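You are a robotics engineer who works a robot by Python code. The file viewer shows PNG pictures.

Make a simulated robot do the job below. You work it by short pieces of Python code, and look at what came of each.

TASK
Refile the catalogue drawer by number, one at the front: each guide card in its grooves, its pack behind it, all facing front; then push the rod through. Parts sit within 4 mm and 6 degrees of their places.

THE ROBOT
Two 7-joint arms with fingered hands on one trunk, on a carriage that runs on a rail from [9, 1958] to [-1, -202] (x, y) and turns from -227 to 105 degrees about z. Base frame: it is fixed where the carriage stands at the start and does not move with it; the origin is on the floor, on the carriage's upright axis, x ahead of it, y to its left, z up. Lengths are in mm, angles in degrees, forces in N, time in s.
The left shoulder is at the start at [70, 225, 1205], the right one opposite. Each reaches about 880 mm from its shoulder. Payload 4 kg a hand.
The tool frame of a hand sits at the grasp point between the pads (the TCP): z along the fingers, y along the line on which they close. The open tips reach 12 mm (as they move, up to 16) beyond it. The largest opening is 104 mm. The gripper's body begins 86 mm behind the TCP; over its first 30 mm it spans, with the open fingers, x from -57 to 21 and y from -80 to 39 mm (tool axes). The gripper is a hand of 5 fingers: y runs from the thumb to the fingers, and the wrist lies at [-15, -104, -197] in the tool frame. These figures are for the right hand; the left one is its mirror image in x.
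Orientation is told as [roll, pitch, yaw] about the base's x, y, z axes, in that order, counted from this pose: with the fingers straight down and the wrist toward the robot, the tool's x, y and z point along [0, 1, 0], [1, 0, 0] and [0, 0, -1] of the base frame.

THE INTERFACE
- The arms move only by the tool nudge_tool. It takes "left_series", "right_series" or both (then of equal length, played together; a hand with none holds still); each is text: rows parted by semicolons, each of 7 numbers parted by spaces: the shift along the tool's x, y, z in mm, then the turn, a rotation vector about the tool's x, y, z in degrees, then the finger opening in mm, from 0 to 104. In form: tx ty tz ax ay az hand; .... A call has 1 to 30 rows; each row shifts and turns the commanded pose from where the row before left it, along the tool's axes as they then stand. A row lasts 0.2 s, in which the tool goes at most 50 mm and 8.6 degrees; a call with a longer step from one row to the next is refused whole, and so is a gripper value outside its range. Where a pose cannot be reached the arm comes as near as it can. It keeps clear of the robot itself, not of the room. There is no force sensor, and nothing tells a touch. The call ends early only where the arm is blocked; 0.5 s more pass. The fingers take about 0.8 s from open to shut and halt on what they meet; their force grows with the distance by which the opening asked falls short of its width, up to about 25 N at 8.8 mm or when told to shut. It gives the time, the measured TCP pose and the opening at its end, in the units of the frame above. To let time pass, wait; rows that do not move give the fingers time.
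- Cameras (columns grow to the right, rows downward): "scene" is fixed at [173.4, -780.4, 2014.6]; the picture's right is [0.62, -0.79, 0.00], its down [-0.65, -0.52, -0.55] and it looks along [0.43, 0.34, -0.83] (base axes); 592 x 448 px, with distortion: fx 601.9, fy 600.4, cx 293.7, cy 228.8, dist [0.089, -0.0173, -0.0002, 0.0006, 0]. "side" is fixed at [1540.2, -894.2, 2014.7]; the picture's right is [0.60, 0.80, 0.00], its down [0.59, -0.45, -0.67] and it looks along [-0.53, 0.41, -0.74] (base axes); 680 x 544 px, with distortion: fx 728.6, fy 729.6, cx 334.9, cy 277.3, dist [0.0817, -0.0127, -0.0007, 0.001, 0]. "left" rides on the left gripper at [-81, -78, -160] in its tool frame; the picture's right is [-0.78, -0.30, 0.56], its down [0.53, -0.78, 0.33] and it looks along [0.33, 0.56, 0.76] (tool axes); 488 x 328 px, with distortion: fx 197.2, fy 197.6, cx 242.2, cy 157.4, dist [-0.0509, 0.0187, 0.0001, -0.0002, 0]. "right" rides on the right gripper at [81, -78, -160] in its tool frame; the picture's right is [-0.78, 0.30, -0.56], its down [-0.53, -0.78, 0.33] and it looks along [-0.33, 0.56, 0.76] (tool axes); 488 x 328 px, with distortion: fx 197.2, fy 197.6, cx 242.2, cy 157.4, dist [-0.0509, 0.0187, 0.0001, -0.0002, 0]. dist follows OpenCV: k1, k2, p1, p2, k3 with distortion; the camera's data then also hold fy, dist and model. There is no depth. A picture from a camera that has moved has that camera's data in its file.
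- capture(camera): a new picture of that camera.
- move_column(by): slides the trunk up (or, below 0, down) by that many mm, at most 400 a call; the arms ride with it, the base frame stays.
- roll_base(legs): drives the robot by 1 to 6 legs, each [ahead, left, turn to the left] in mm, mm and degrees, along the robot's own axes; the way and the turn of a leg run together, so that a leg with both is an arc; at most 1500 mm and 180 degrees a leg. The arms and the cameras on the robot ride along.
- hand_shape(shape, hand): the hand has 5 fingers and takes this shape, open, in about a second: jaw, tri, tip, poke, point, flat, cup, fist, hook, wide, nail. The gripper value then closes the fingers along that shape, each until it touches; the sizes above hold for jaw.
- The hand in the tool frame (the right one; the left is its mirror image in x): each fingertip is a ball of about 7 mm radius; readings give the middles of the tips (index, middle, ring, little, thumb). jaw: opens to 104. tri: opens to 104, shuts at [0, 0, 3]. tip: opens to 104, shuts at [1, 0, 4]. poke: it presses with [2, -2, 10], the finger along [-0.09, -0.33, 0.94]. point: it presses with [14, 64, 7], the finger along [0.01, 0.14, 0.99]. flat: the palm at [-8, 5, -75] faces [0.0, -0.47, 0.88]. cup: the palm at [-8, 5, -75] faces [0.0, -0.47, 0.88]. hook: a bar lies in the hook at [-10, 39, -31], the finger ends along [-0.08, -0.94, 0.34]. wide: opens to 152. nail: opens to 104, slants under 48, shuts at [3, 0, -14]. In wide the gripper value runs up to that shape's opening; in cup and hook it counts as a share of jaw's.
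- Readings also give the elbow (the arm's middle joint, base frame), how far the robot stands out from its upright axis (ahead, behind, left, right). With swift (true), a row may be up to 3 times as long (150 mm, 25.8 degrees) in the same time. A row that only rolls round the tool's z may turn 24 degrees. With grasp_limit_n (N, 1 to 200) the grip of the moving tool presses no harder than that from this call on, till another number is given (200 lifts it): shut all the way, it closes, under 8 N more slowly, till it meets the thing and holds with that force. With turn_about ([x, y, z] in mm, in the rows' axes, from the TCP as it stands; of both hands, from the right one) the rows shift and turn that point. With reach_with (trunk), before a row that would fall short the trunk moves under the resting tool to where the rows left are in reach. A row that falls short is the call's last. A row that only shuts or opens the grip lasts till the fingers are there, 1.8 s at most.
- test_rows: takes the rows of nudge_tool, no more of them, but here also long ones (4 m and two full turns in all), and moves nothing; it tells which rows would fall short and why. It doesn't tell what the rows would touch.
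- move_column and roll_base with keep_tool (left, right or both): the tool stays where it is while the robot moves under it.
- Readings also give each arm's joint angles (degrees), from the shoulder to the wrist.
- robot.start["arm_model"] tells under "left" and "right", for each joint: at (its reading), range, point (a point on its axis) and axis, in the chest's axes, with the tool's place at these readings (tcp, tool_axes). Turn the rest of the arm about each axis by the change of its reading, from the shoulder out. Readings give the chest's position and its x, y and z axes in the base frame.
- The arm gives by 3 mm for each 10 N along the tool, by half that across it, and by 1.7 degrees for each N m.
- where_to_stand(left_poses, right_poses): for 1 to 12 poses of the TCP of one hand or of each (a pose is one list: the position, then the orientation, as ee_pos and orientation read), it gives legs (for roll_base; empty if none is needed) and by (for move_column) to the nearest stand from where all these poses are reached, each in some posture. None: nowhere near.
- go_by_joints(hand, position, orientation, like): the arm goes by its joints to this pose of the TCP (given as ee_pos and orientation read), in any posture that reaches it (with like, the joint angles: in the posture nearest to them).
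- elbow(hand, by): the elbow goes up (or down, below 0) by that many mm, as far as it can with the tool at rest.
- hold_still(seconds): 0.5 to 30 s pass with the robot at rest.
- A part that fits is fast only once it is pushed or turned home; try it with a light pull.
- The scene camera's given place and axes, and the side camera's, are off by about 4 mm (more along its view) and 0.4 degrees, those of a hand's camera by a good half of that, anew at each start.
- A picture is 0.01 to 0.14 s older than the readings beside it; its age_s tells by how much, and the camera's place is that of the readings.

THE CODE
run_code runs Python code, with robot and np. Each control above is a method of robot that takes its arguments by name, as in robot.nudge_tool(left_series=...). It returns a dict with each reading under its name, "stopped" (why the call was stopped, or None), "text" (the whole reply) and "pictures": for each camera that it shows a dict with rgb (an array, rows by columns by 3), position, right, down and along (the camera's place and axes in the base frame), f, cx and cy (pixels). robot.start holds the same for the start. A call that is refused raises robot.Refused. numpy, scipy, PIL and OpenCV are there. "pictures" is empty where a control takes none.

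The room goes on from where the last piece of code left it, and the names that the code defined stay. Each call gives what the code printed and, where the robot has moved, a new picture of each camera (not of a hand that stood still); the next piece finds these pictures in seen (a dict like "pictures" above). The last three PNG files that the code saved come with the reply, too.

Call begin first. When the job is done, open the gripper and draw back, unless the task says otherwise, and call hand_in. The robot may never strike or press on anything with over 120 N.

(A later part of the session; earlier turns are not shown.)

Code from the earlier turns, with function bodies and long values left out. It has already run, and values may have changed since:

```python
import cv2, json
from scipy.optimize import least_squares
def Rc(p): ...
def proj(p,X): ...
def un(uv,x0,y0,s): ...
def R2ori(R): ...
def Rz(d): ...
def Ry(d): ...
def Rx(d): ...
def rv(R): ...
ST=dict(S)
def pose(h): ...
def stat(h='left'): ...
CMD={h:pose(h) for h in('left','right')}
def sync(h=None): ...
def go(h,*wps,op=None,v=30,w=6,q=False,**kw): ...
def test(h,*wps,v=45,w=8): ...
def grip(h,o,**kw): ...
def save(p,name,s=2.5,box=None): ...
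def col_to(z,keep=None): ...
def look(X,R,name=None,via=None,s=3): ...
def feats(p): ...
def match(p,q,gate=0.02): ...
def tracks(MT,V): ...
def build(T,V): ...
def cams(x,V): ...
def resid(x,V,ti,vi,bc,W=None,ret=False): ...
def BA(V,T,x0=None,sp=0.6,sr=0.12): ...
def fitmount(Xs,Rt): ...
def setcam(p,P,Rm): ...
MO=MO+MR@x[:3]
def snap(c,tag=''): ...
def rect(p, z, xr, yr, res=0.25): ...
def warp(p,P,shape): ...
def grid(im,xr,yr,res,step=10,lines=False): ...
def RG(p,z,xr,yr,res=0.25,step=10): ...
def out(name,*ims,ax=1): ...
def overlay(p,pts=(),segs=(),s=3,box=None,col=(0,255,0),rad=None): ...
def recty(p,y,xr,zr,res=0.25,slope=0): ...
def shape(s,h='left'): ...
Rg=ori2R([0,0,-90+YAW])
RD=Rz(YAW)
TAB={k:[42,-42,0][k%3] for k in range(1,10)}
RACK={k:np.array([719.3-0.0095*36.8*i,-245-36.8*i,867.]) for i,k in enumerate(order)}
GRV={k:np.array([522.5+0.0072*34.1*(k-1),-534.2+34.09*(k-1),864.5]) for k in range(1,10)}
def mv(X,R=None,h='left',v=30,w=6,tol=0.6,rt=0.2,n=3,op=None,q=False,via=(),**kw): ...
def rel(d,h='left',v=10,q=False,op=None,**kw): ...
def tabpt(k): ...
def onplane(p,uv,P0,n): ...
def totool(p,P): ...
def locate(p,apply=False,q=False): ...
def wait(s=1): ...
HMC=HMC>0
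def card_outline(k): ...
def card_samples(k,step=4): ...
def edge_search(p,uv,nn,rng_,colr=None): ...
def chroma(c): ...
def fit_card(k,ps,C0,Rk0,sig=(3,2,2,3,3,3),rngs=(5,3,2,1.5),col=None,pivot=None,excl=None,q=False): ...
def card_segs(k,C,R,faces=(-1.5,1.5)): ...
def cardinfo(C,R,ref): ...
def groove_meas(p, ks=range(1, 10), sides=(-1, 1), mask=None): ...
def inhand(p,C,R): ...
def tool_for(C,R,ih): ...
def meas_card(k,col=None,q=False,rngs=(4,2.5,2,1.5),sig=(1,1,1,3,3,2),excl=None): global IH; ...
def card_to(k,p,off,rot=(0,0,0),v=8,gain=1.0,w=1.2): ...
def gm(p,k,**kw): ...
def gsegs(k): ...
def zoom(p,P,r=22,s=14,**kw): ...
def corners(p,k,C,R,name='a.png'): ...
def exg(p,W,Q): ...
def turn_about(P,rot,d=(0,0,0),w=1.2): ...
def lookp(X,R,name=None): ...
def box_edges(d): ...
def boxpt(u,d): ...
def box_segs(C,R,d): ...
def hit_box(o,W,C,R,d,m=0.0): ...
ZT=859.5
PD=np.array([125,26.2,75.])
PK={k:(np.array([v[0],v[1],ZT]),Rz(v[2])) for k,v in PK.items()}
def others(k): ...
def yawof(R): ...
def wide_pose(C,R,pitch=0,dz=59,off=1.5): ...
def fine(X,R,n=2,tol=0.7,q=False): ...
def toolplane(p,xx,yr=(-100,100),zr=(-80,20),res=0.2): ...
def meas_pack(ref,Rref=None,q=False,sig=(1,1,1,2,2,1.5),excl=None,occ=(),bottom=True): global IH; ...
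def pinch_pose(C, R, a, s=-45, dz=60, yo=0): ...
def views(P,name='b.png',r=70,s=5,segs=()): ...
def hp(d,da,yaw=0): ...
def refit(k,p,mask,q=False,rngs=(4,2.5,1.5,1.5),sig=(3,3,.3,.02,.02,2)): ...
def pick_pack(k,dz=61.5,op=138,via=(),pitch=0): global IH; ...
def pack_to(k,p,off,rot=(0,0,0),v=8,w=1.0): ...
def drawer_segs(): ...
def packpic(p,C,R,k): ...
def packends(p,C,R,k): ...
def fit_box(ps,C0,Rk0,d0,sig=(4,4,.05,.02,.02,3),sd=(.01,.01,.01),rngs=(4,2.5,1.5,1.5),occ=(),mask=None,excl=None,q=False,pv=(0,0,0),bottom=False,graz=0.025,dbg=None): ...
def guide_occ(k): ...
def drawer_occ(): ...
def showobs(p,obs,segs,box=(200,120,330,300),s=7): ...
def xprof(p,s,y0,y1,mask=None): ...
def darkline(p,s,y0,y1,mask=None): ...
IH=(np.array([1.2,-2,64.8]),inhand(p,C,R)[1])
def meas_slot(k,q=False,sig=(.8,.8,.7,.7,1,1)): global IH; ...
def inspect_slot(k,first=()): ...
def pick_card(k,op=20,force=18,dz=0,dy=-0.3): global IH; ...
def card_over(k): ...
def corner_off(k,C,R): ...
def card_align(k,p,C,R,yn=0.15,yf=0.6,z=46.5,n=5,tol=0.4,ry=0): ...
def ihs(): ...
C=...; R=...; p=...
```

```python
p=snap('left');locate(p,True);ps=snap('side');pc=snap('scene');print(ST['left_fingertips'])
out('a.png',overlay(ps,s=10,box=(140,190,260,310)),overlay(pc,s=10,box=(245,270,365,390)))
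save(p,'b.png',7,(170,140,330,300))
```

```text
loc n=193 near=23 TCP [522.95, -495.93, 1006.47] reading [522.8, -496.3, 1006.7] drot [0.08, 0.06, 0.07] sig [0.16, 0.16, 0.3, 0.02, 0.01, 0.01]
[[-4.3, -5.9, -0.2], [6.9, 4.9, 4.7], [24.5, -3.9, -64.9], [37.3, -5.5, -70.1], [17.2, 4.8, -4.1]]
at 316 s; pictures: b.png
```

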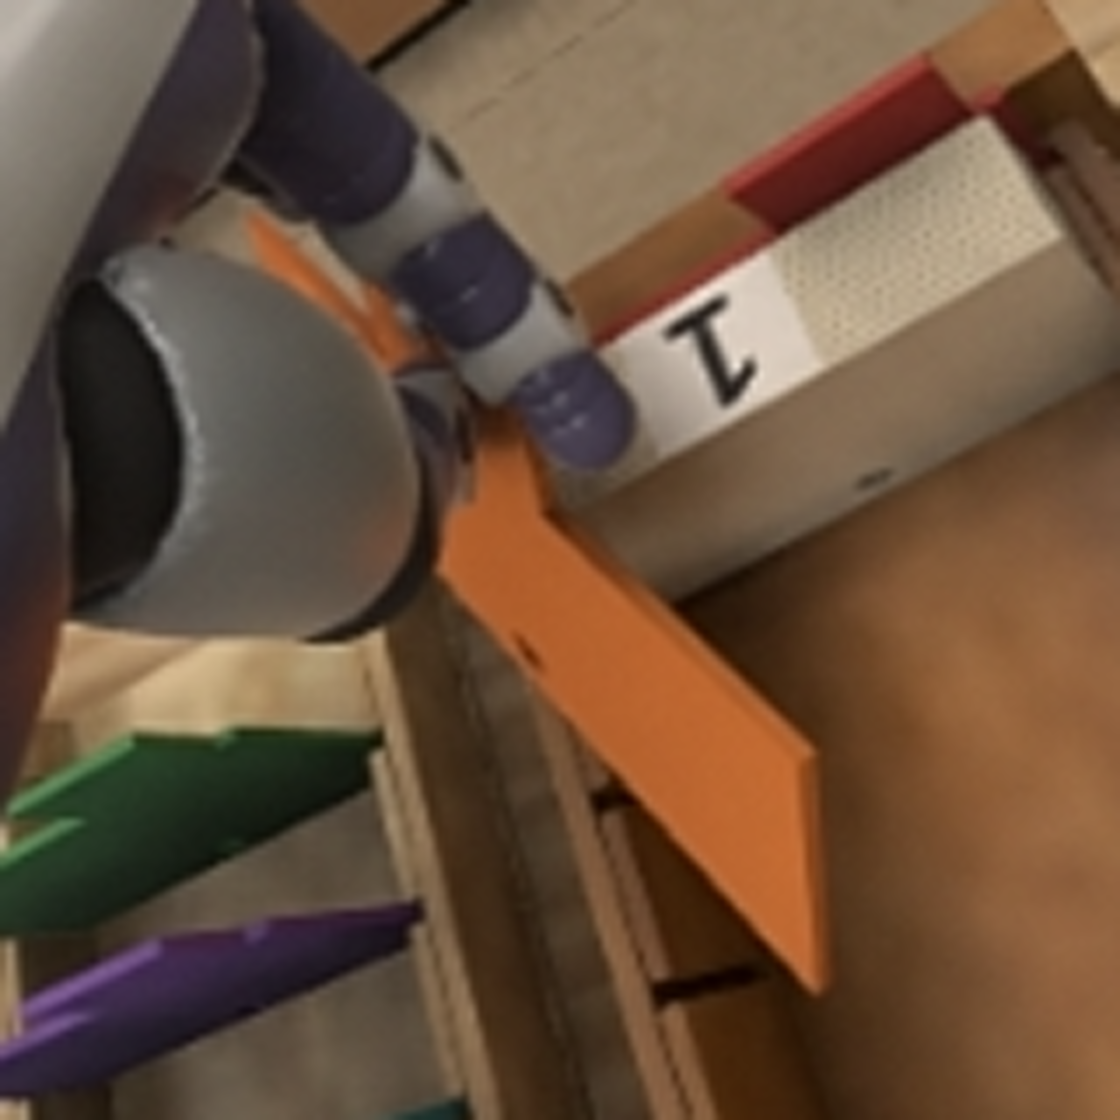

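View /workdir/runs/start0/a.png

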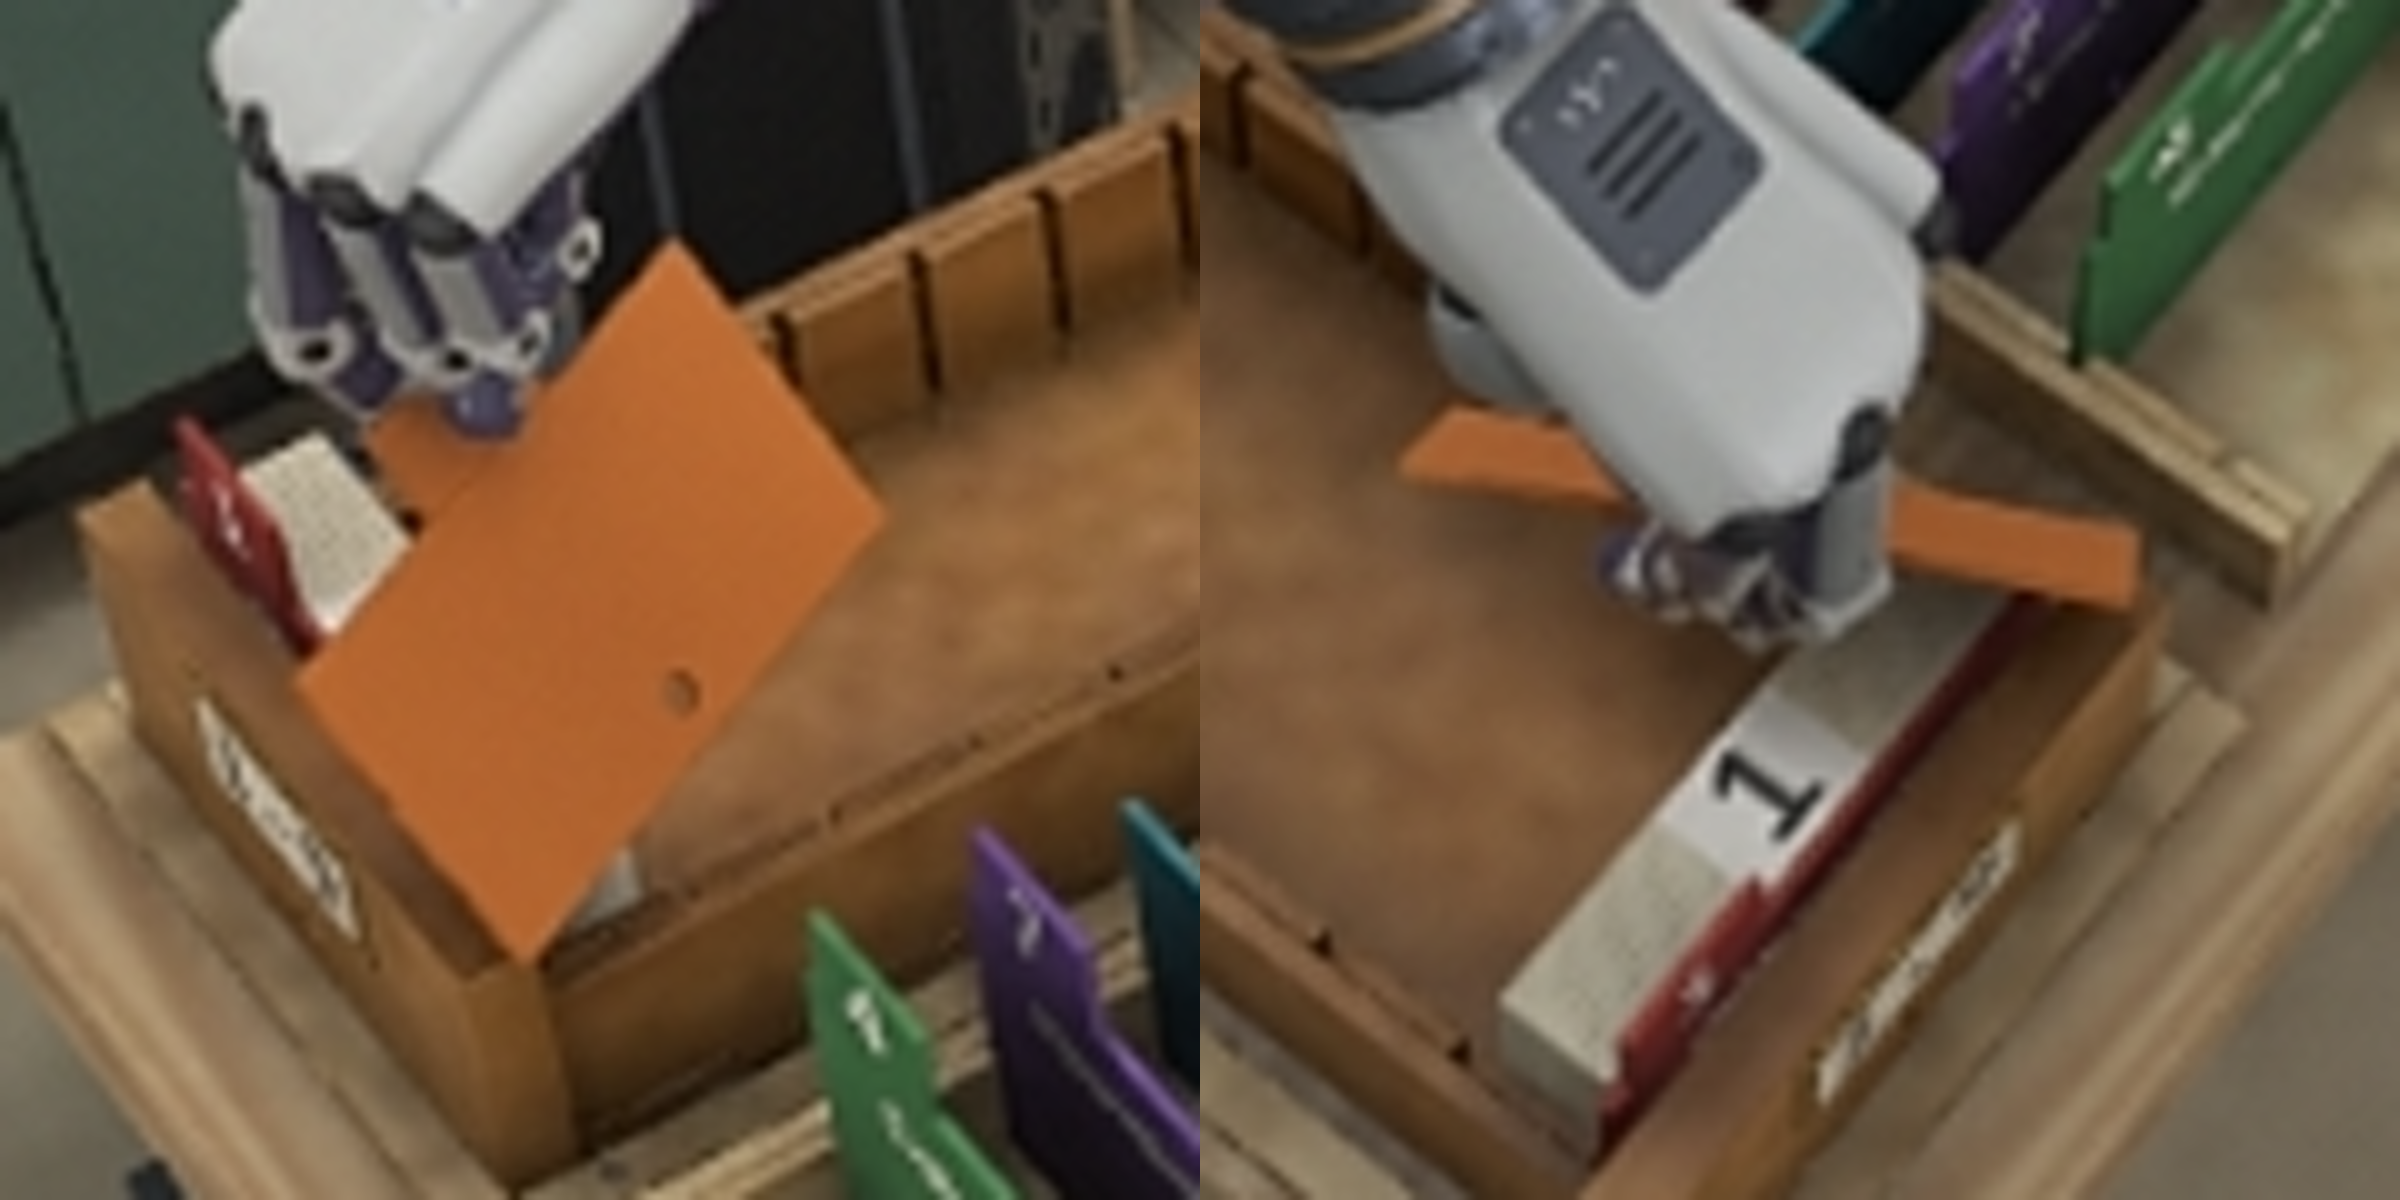

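```python
FIX={}
def calib_fixed(p,boxes,extra_occ=()):
    P0=p['position'].copy();Q0=Rc(p).T;x=np.zeros(6);c=dict(p)
    def app(x): setcam(c,P0+x[:3],cv2.Rodrigues(np.radians(x[3:]))[0]@Q0)
    for it,rg in enumerate((2.5,1.5,1.2,1.0)):
        app(x);Wl=[];ul=[];nl=[]
        for i,(C,R,d) in enumerate(boxes):
            for a,b,n1,n2 in box_edges(d):
                if a[2]==-1 and b[2]==-1: continue
                W=np.linspace(C+R@boxpt(a,d),C+R@boxpt(b,d),12)[2:-2];v=c['position']-W[0];v/=np.linalg.norm(v);c1,c2=v@(R@n1),v@(R@n2)
                if c1*c2>0 or min(abs(c1),abs(c2))<0.12: continue
                ok=np.ones(len(W),bool)
                for j,bx in enumerate(list(boxes)+list(extra_occ)):
                    if j!=i: ok&=~hit_box(c['position'],W,*bx,m=2)
                if not ok.any(): continue
                uv=proj(c,W);t=uv[-1]-uv[0];t/=np.linalg.norm(t);nn=np.tile([-t[1],t[0]],(len(W),1));dd,m=edge_search(c,uv,nn,rg);ok&=m>6
                Wl.append(W[ok]);ul.append((uv+nn*dd[:,None])[ok]);nl.append(nn[ok])
        W,uv,nn=map(np.concatenate,(Wl,ul,nl))
        def fun(x):
            app(x);r=np.sum((proj(c,W)-uv)*nn,1)/(0.25 if it else 1);return np.r_[np.sign(r)*np.sqrt(2*np.log1p(r*r/2)),x/np.array([5,5,5,.5,.5,.5])]
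        x=least_squares(fun,x).x
    app(x);print(x.round(2),len(W),np.median(np.abs(np.sum((proj(c,W)-uv)*nn,1))));return c['position'].copy(),Rc(c).T
boxes=[(C,R,PD) for k,(C,R) in PK.items() if k!=1]+[(np.r_[GRV[1][0]-0.2,-546.8,ZT],RD,np.array([163.5,15,71.]))]
FIX['side']=calib_fixed(ps,[b for i,b in enumerate(boxes) if i!=0]);FIX['scene']=calib_fixed(pc,boxes[1:])
_snap2=snap
def snap(c,tag=''):
    p=_snap2(c,tag)
    if c in FIX: setcam(p,*FIX[c])
    return p
setcam(ps,*FIX['side']);setcam(pc,*FIX['scene'])
Lp={'tn':(-67.5,0,75),'bn':(-67.5,0,0),'bf':(67.5,0,0),'tf':(67.5,0,75)}
O=[(ps,un(u,140,190,10),Lp[k]) for k,u in dict(tn=(672,236),bn=(885,518),bf=(525,965),tf=(298,686)).items()]+[(pc,un(u,245,270,10),Lp[k]) for k,u in dict(tn=(198,470),bn=(248,407),bf=(942,530),tf=(932,608)).items()]+[(p,un(u,170,140,7),Lp[k]) for k,u in dict(tn=(812,750),bn=(822,995),tf=(252,212)).items()]
def f(x): return np.concatenate([proj(c,x[:3]+cv2.Rodrigues(x[3:])[0]@np.array(L))[0]-uv for c,uv,L in O])
s=least_squares(f,np.r_[590,-495,943,rv(Ry(-40)@Rz(-90))]);C=s.x[:3];R=cv2.Rodrigues(s.x[3:])[0];print(f(s.x).round(1))
HMX=HMC
p['held']=True
C,R=fit_card(2,[p,ps,pc],C,R,sig=(2,2,2,2,2,2),rngs=(1.5,1.5,1.2,1.2))
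for k,L in Lp.items(): print(k,C+R@np.array(L))
print('tips in card frame',[(R.T@(p['X']+p['R']@np.array(t)-C)).round(1) for t in ST['left_fingertips']])
IH=inhand(p,C,R);Xt,Rt=tool_for(GRV[4]+[0,0,60],RD,IH);print(Xt,R2ori(Rt),Rt.round(2))
out('a.png',zoom(ps,C,r=50,s=6,segs=card_segs(2,C,R)),zoom(pc,C,r=50,s=6,segs=card_segs(2,C,R)))
out('b.png',overlay(p,segs=card_segs(2,C,R),s=6,box=(170,140,330,300)))
```

```text
[-9.7 -3.6  6.7 -0.1 -0.4 -0.2] 230 0.12384647041014651
[-3.2 -4.6 -4.7  0.3  0.1 -0.4] 216 0.11582038705328364
[-0.5  0.4 -0.1 -0.2  0.5 -0.1 -0.7 -0.2 -0.2 -0.1  0.4  0.1 -0.8 -0.1 -0.9 -0.9 -0.3  0.1 -0.6 -0.7  0.7  0.5]
  card 2 x [0.85, 0.38, 0.83, -0.79, 1.12, -0.12] sd [0.1, 0.1, 0.13, 0.11, 0.09, 0.08] n [41, 108, 84] med [0.13, 0.23, 0.4]
tn [ 511.4 -443.4  998.1]
bn [ 547.9 -424.   935.5]
bf [ 609.1 -544.3  933.8]
tf [ 572.6 -563.8  996.4]
tips in card frame [array([-22.8,  -7.3,  90.5]), array([-7.9, -5.7, 84.2]), array([-10.2,  49.8, 130.5]), array([ -5.9,  62.8, 128.2]), array([-3.5,  7. , 86.4])]
[ 507.6 -438.4 1014.5] [-30.3 -17.  -22.8] [[ 0.5  0.9  0. ]
 [ 0.7 -0.4 -0.6]
 [-0.5  0.3 -0.8]]
at 316 s; pictures: a.png, b.png
```

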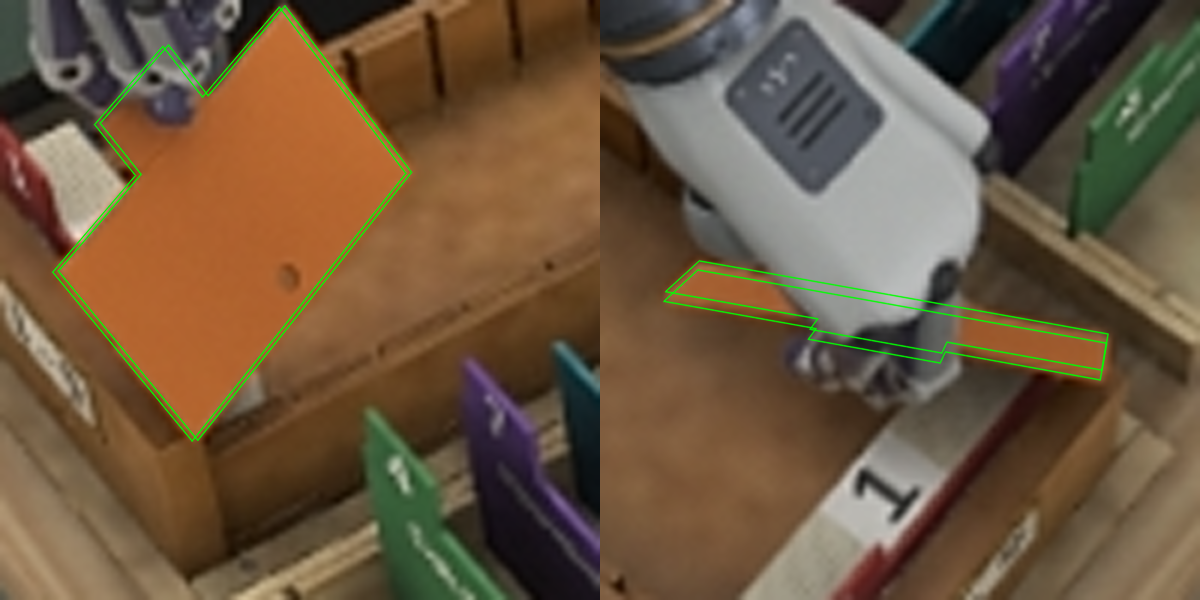

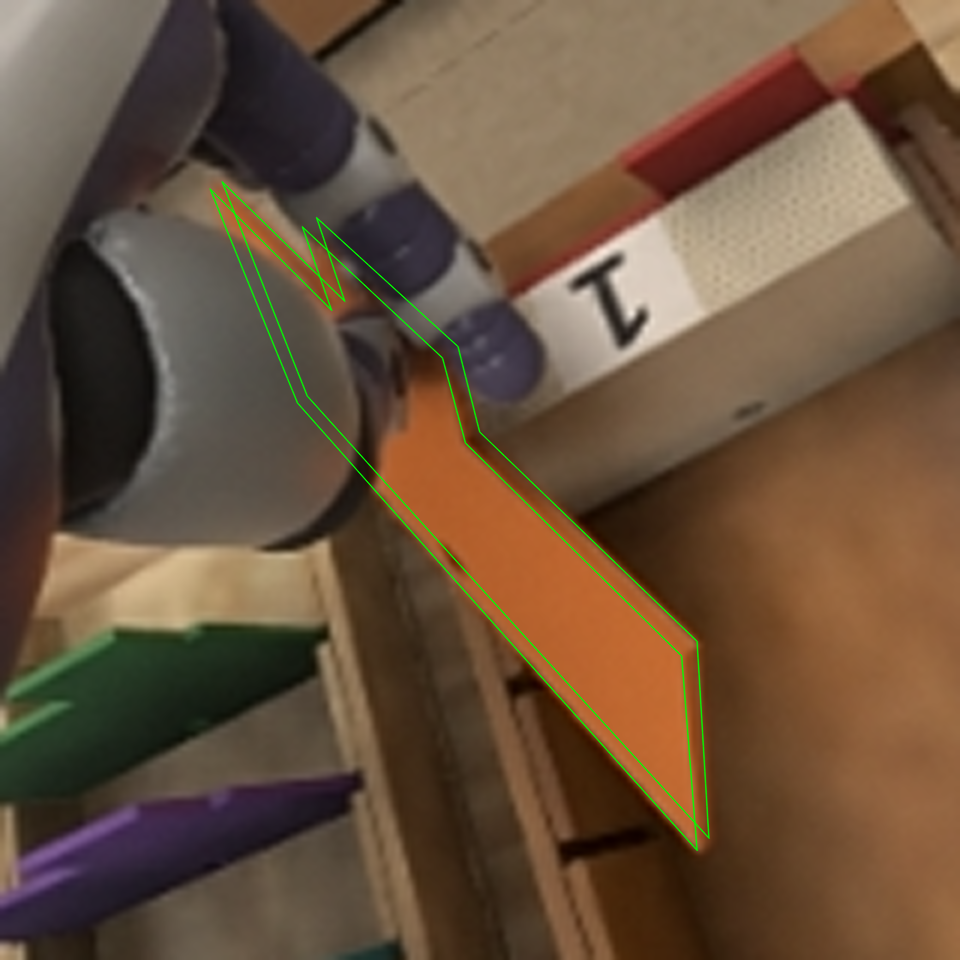

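```python
def meas3(k,rngs=(4,2.5,1.5,1.2),sig=(1.5,1.5,1.5,5,5,5),pic=True,excl=None,cams=('left','side','scene'),R0_=None):
    global IH
    p=snap('left');locate(p,True,q=True);ps=snap('side');pc=snap('scene');D=dict(left=p,side=ps,scene=pc)
    C,R=fit_card(k,[D[c] for c in cams],p['X']+p['R']@IH[0],p['R']@IH[1],sig=sig,rngs=rngs,col=None,excl=excl);IH=inhand(p,C,R);cardinfo(C,R,GRV[k]);print(ST['left_fingertips'][:2],ST['left_fingertips'][4])
    if pic:
        sg=card_segs(k,C,R);c=C+R@[0,0,45]
        out('a.png',zoom(ps,c,r=55,s=6,segs=sg),zoom(pc,c,r=55,s=6,segs=sg));out('b.png',overlay(p,segs=sg,s=4,box=(150,110,400,328)))
    return p,C,R
rel([0,22,16],v=2.5);wait(0.7);p,C,R=meas3(2)
```

```text
left t=318 [ 521.6 -473.6 1021. ] [ -0.4  -2.1 -91. ] open 0.0 q [ 74.  56. -77. 105.  80. -53.   3.] elb [ 542.  -44. 1205.] base [2.9, -198.1, -45.5] chest z 1260.5
   err [-0.5  2.2 -1.6] [-0.   0.2  0.1]
  card 2 x [-0.09, 0.99, 0.59, -0.43, 1.78, -1.96] sd [0.15, 0.16, 0.19, 0.2, 0.16, 0.13] n [22, 49, 53] med [0.5, 0.31, 0.23]
  near corner [24.22, 97.34, 85.89] far corner [81.51, -24.87, 83.15] rot [28.38, -16.62, -63.52]
[[-3.8, -8.9, -2.1], [5.9, 5.3, 5.3]] [15.8, 5.9, -3.6]
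at 319 s; pictures: scene, left, side, a.png, b.png
```

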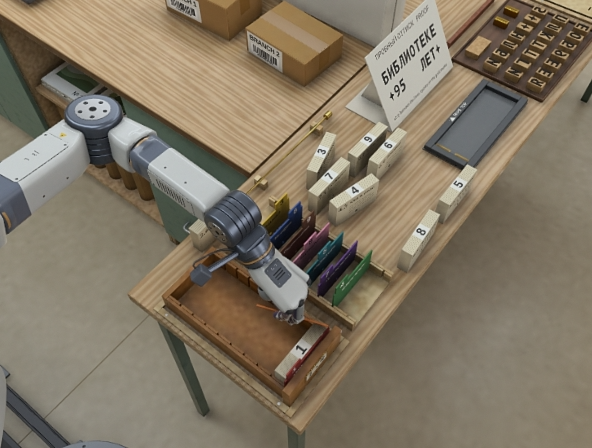

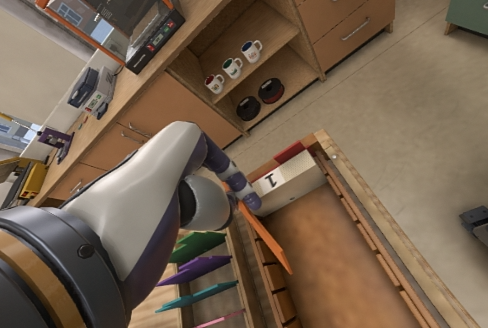

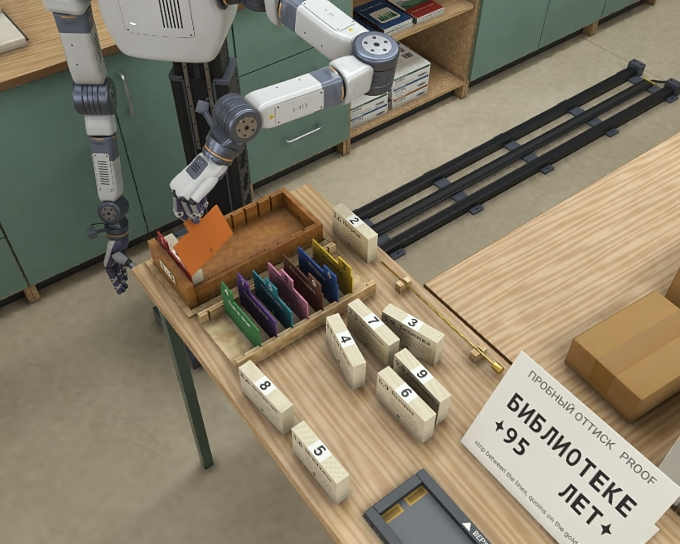

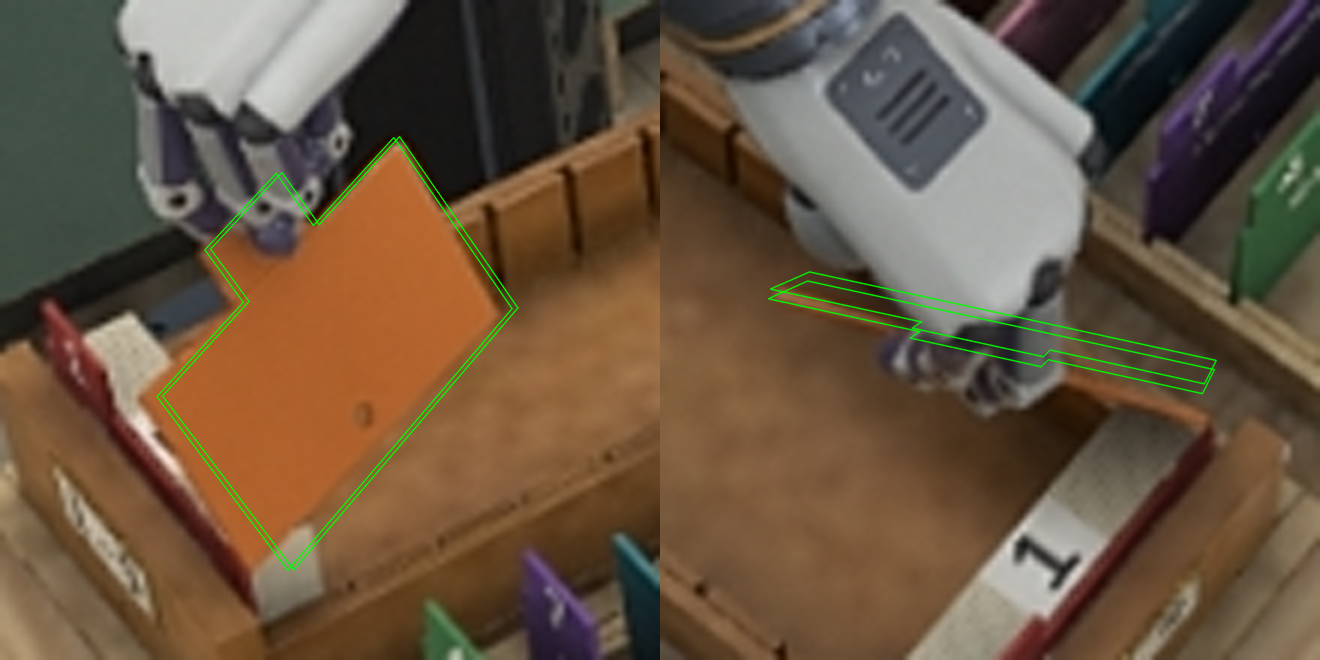

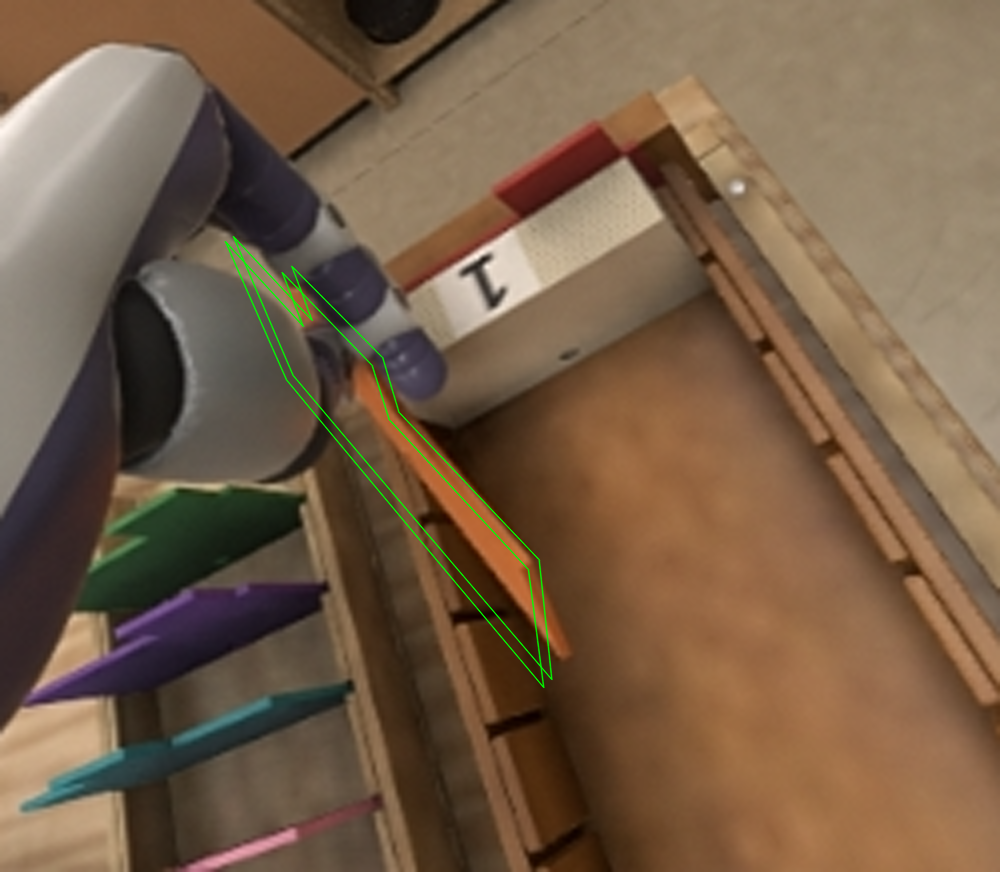

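```python
from scipy import ndimage as ndi
def orange_mask(p,c):
    im=p['rgb'].astype(np.float32);r,g,b=im[...,0],im[...,1],im[...,2]
    m=(r>1.62*g)&(r<2.6*g)&(r>3.0*b)&(r>125);u=proj(p,c)[0];rad=110*p['f']/np.linalg.norm(c-p['position'])
    yy,xx=np.indices(m.shape);m&=np.hypot(xx-u[0],yy-u[1])<rad
    m=ndi.binary_opening(m);l,n=ndi.label(m);sz=ndi.sum(m,l,range(1,n+1));return np.isin(l,1+np.where(np.array(sz)>25)[0])
def coarse(k,ps_,C0,R0_):
    o=card_outline(k);data=[]
    for p in ps_:
        m=orange_mask(p,C0+R0_@[0,0,45]);e=m&~ndi.binary_erosion(m);yy,xx=np.nonzero(e);st=max(1,len(xx)//120);data.append((p,np.c_[xx,yy][::st].astype(float),m))
    pv=np.array([TAB[k],0,86.])
    def P_(x):
        R=cv2.Rodrigues(np.radians(x[3:]))[0]@R0_;return C0+R0_@pv+x[:3]-R@pv,R
    def f(x):
        C,R=P_(x);r=[]
        for p,pts,m in data:
            poly=proj(p,C+np.c_[o[:,0],np.zeros(8),o[:,1]]@R.T);a=poly;b=np.roll(poly,-1,0);ab=b-a
            if not len(pts): continue
            t=np.clip(((pts[:,None]-a)*ab).sum(2)/(ab*ab).sum(1),0,1);d=np.linalg.norm(pts[:,None]-a-t[...,None]*ab,axis=2).min(1)
            ins=np.array([cv2.pointPolygonTest(poly.astype(np.float32),(float(u),float(v)),False)>0 for u,v in pts])
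            r.append(np.where(ins,0.4*np.minimum(d,2.0),np.maximum(d-0.5,0)))
        return np.r_[np.concatenate(r),x/np.array([1.5,1.5,1.5,20,20,20])]
    s=least_squares(f,np.zeros(6),diff_step=None,x_scale=1,loss='soft_l1');print('coarse',s.x.round(1),[len(d[1]) for d in data]);return P_(s.x)
def meas3(k,pic=True,excl=None,use=(0,1,2),crs=True):
    global IH
    p=snap('left');locate(p,True,q=True);V=[p,snap('side'),snap('scene')]
    C,R=p['X']+p['R']@IH[0],p['R']@IH[1]
    if crs: C,R=coarse(k,V,C,R)
    C,R=fit_card(k,[V[i] for i in use],C,R,sig=(1.5,1.5,1.5,2,2,2),rngs=(2,1.5,1.5,1.2),excl=excl);IH=inhand(p,C,R);cardinfo(C,R,GRV[k]);print(ST['left_fingertips'][:2],ST['left_fingertips'][4])
    if pic:
        sg=card_segs(k,C,R);c=C+R@[0,0,45]
        out('a.png',zoom(V[1],c,r=55,s=6,segs=sg),zoom(V[2],c,r=55,s=6,segs=sg));out('b.png',overlay(p,segs=sg,s=4,box=(150,110,400,328)))
    return p,C,R
rel([0,60,12],v=4);wait(0.7);p,C,R=meas3(2)
print('tips in card frame',[(R.T@(p['X']+p['R']@np.array(t)-C)).round(1) for t in ST['left_fingertips']])
Xt,Rt=tool_for(GRV[4]+[0,0,80],RD,IH);print(Xt,R2ori(Rt),Xt+Rt@MO)
CMD['left']=(p['X'],p['R']);test('left',(Xt,Rt),(Xt+[0,-68,-20],Rt),(Xt+[0,-68,-80],Rt))
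```

```text
left t=323 [ 523.1 -415.4 1034. ] [ -0.5  -2.  -91.1] open 0.0 q [ 74.  66. -77. 113.  84. -52.   0.] elb [ 531.   16. 1222.] base [2.9, -198.1, -45.5] chest z 1260.6
   err [ 1.   0.4 -0.6] [ 0.1  0.3 -0. ]
coarse [-0.9 -1.3 -2.5 -1.8 10.  -4.5] [86, 164, 0]
  card 2 x [-0.55, -0.98, 1.46, 1.12, -0.09, -0.2] sd [0.1, 0.14, 0.13, 0.14, 0.08, 0.08] n [43, 105, 72] med [0.06, 0.16, 0.35]
  near corner [16.88, 153.63, 93.69] far corner [62.9, 27.14, 83.41] rot [21.5, -9.45, -69.92]
[[-4.5, -10.1, -3.6], [5.9, 5.3, 5.3]] [16.7, 7.4, -3.9]
tips in card frame [array([-26.7,  -6.8,  90.6]), array([-7.7, -5.6, 82.6]), array([-17.1,  40.5, 138.7]), array([-14.6,  54.1, 138.9]), array([-2.9,  6.8, 87.9])]
[ 507.9 -439.3 1032.7] [-19.7 -13.2 -17.7] [ 395.1 -424.5 1186.3]
every row is in reach
left fingertips at the last pose, as now bent (base frame): [[497.0, -508.0, 955.0], [515.0, -507.0, 948.0], [506.0, -460.0, 1004.0], [508.0, -447.0, 1004.0], [519.0, -495.0, 953.0]]
at 323 s; pictures: scene, left, side, a.png, b.png
```

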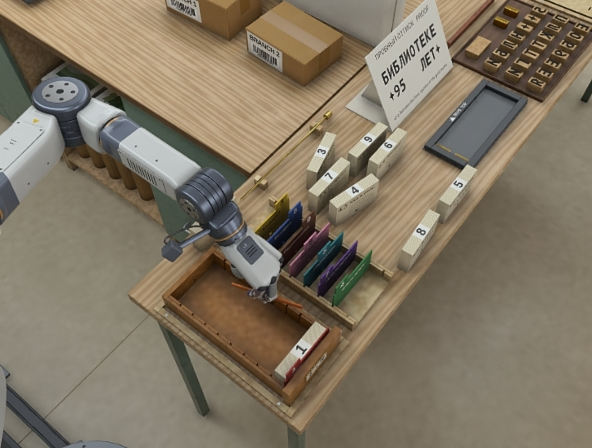

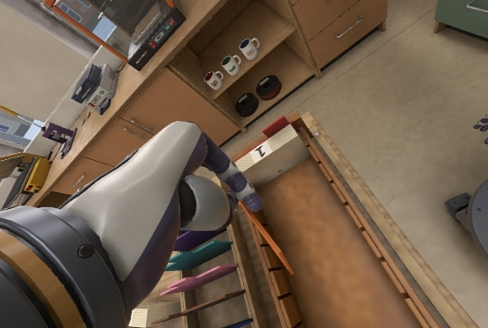

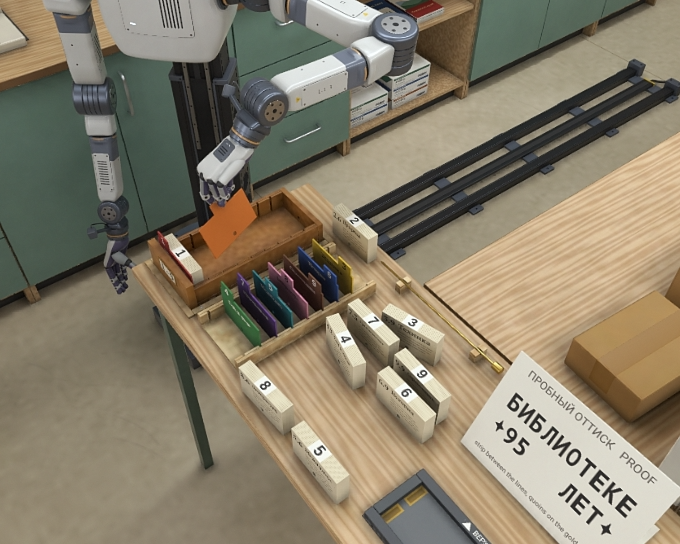

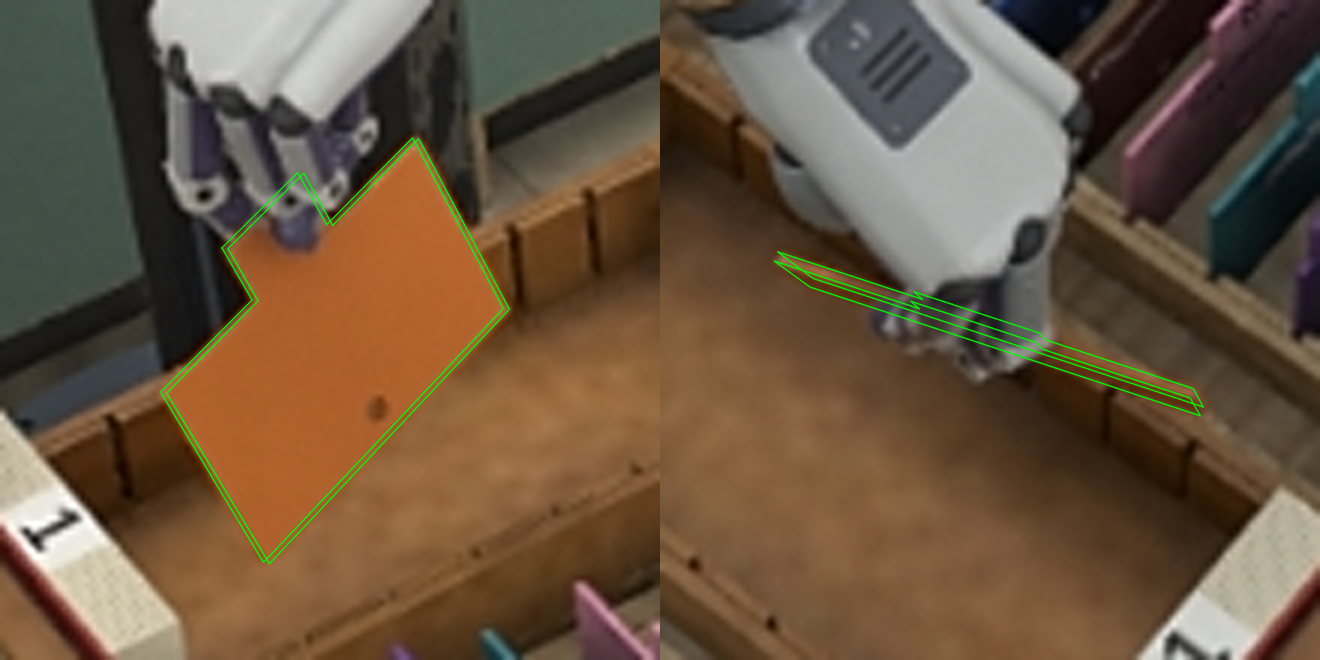

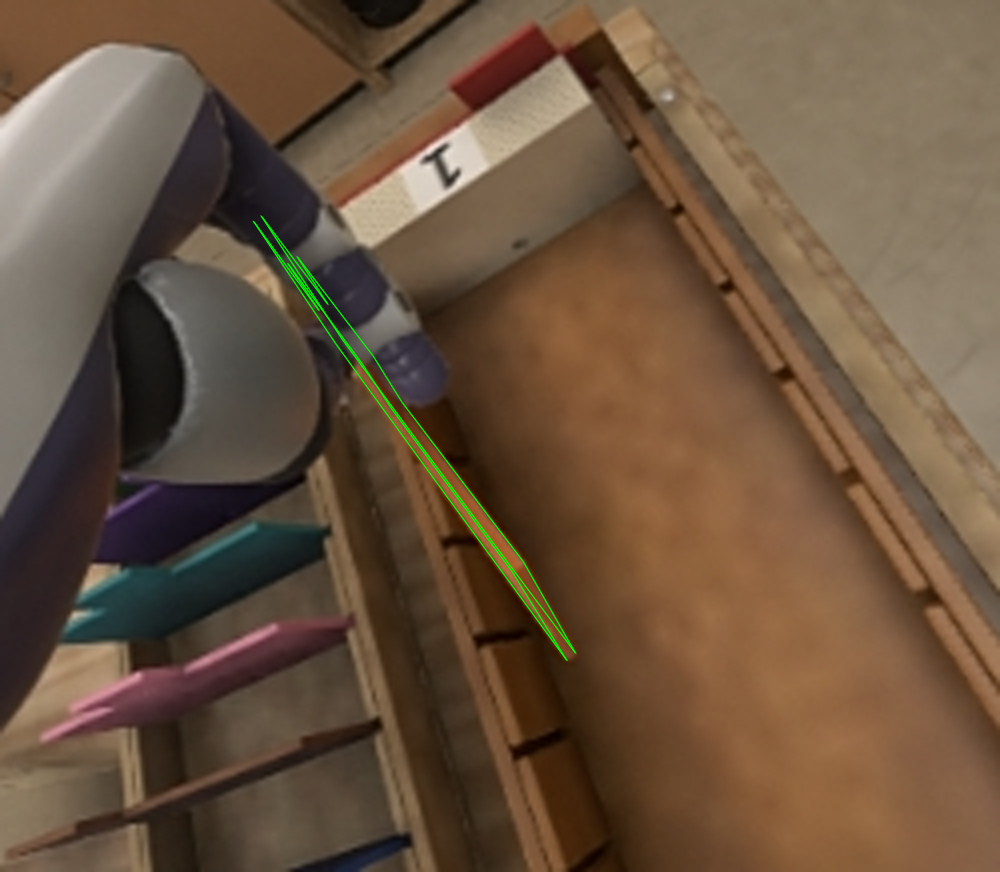

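```python
go('left',(Xt,Rt),w=3,v=8);wait(0.8);p,C,R=meas3(2)
```

```text
left t=329 [ 506.8 -440.2 1032.7] [-19.7 -13.3 -17.7] open 0.0 q [ 59.  56. -71. 132.  20. -86. 104.] elb [ 526.  -31. 1161.] base [2.9, -198.1, -45.5] chest z 1260.3
   err [-1.1 -0.9  0. ] [-0.  -0.1 -0. ]
coarse [ 1.5 -1.6 -1.2  1.  -0.2 -0.4] [67, 139, 145]
  card 2 x [-0.27, 1.42, 2.31, -1.81, -0.28, -0.17] sd [0.19, 0.08, 0.24, 0.07, 0.2, 0.06] n [43, 97, 105] med [0.23, 0.21, 0.25]
  near corner [-65.57, 67.29, 79.07] far corner [69.41, 65.68, 80.66] rot [-0.78, -0.67, -0.69]
[[-4.5, -10.1, -3.6], [5.9, 5.3, 5.3]] [16.1, 7.1, -5.3]
at 330 s; pictures: scene, left, side, a.png, b.png
```

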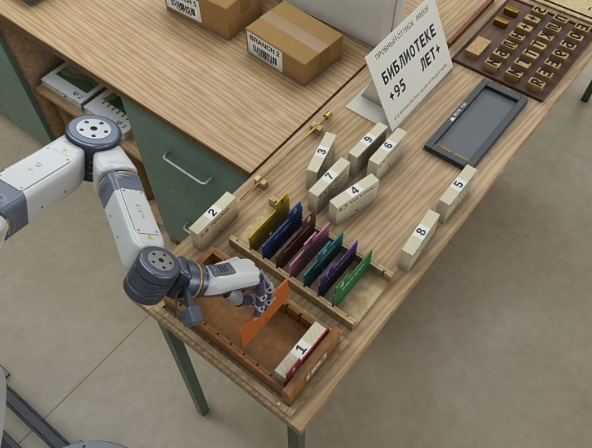

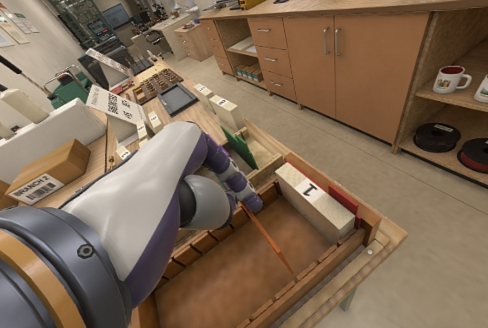

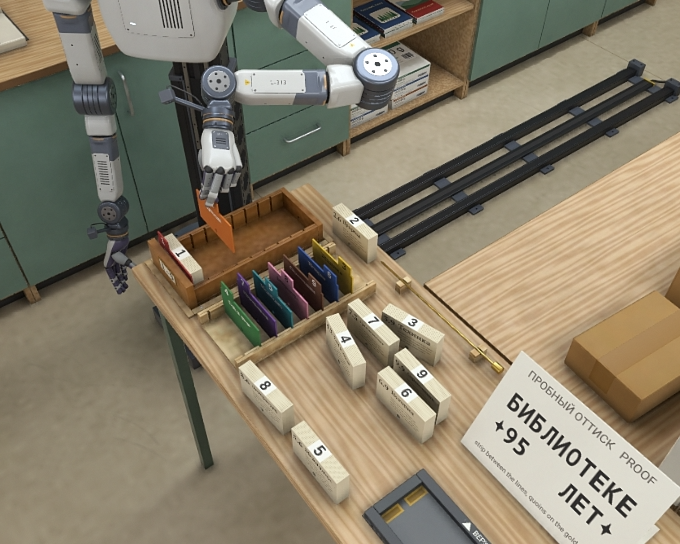

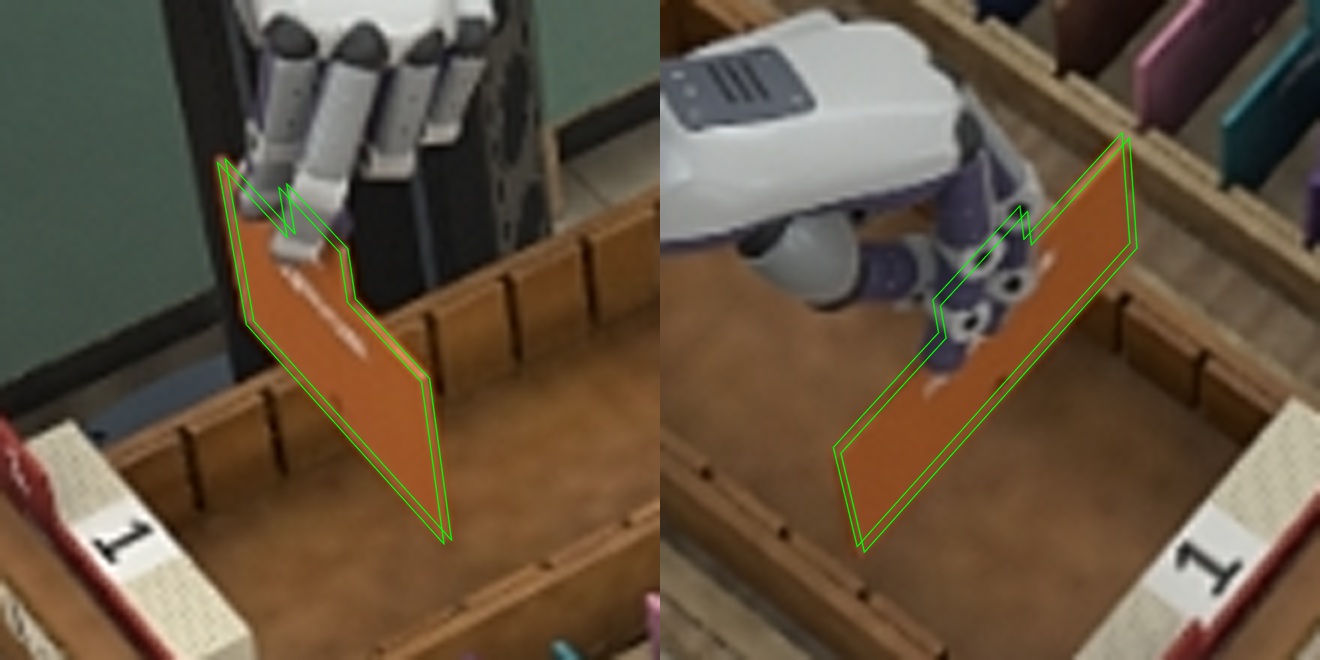

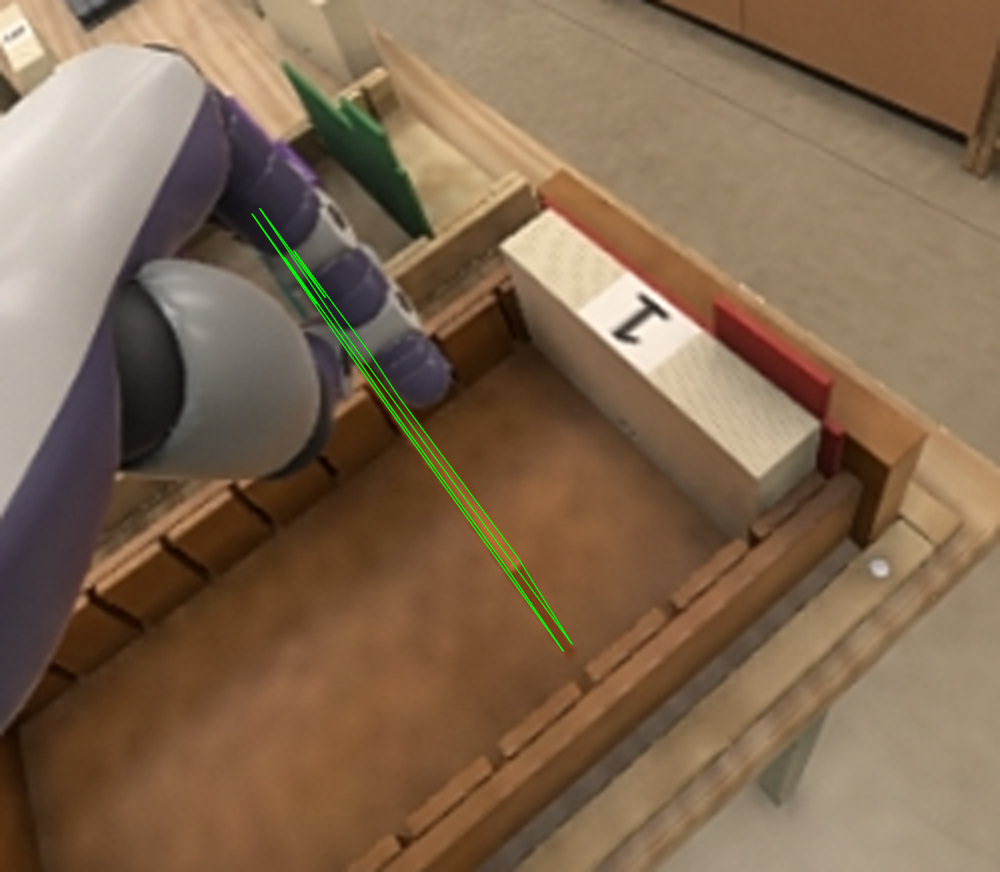

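```python
def extab(p,W,Q):
    if p['cam']=='left': return (Q[:,0]>-25)|(Q[:,2]>76)
    return (Q[:,2]>60)&(Q[:,0]>-60)&(Q[:,0]<35)
def meas3(k,pic=True,excl=extab,rngs=(3,2.5,2,1.5),sig=(2,1,1.5,1.5,1.5,1.5),use=(0,1,2)):
    global IH,V
    p=snap('left');locate(p,True,q=True);V=[p,snap('side'),snap('scene')]
    C,R=fit_card(k,[V[i] for i in use],p['X']+p['R']@IH[0],p['R']@IH[1],sig=sig,rngs=rngs,excl=excl);IH=inhand(p,C,R);cardinfo(C,R,GRV[k]);print(ST['left_fingertips'][:2],ST['left_fingertips'][4])
    if pic:
        sg=card_segs(k,C,R)+gsegs(k);c=C+R@[0,0,35]
        out('a.png',np.concatenate([zoom(V[i],c,r=38,s=8,segs=sg) for i in(1,2)],1),np.concatenate([zoom(V[i],c,r=38,s=8) for i in(1,2)],1),ax=0)
        out('b.png',*[zoom(p,C+R@[-50,0,10],r=36,s=10,segs=s_) for s_ in(sg,[])])
    return p,C,R
card_to(2,p,[-1,8,52],v=8);p,C,R=meas3(2)
```

```text
card 2 x [-0.16, -2.92, 1.51, 2.98, -0.12, 2.16] sd [0.36, 0.15, 0.46, 0.13, 0.39, 0.08] n [28, 61, 62] med [0.63, 0.34, 0.37]
  near corner [-68.41, 7.71, 54.63] far corner [66.49, 12.95, 55.08] rot [2.89, -0.14, 2.23]
[[-4.5, -10.1, -3.6], [7.4, 5.8, 4.6]] [16.9, 6.8, -5.5]
at 333 s; pictures: scene, left, side, a.png, b.png
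```

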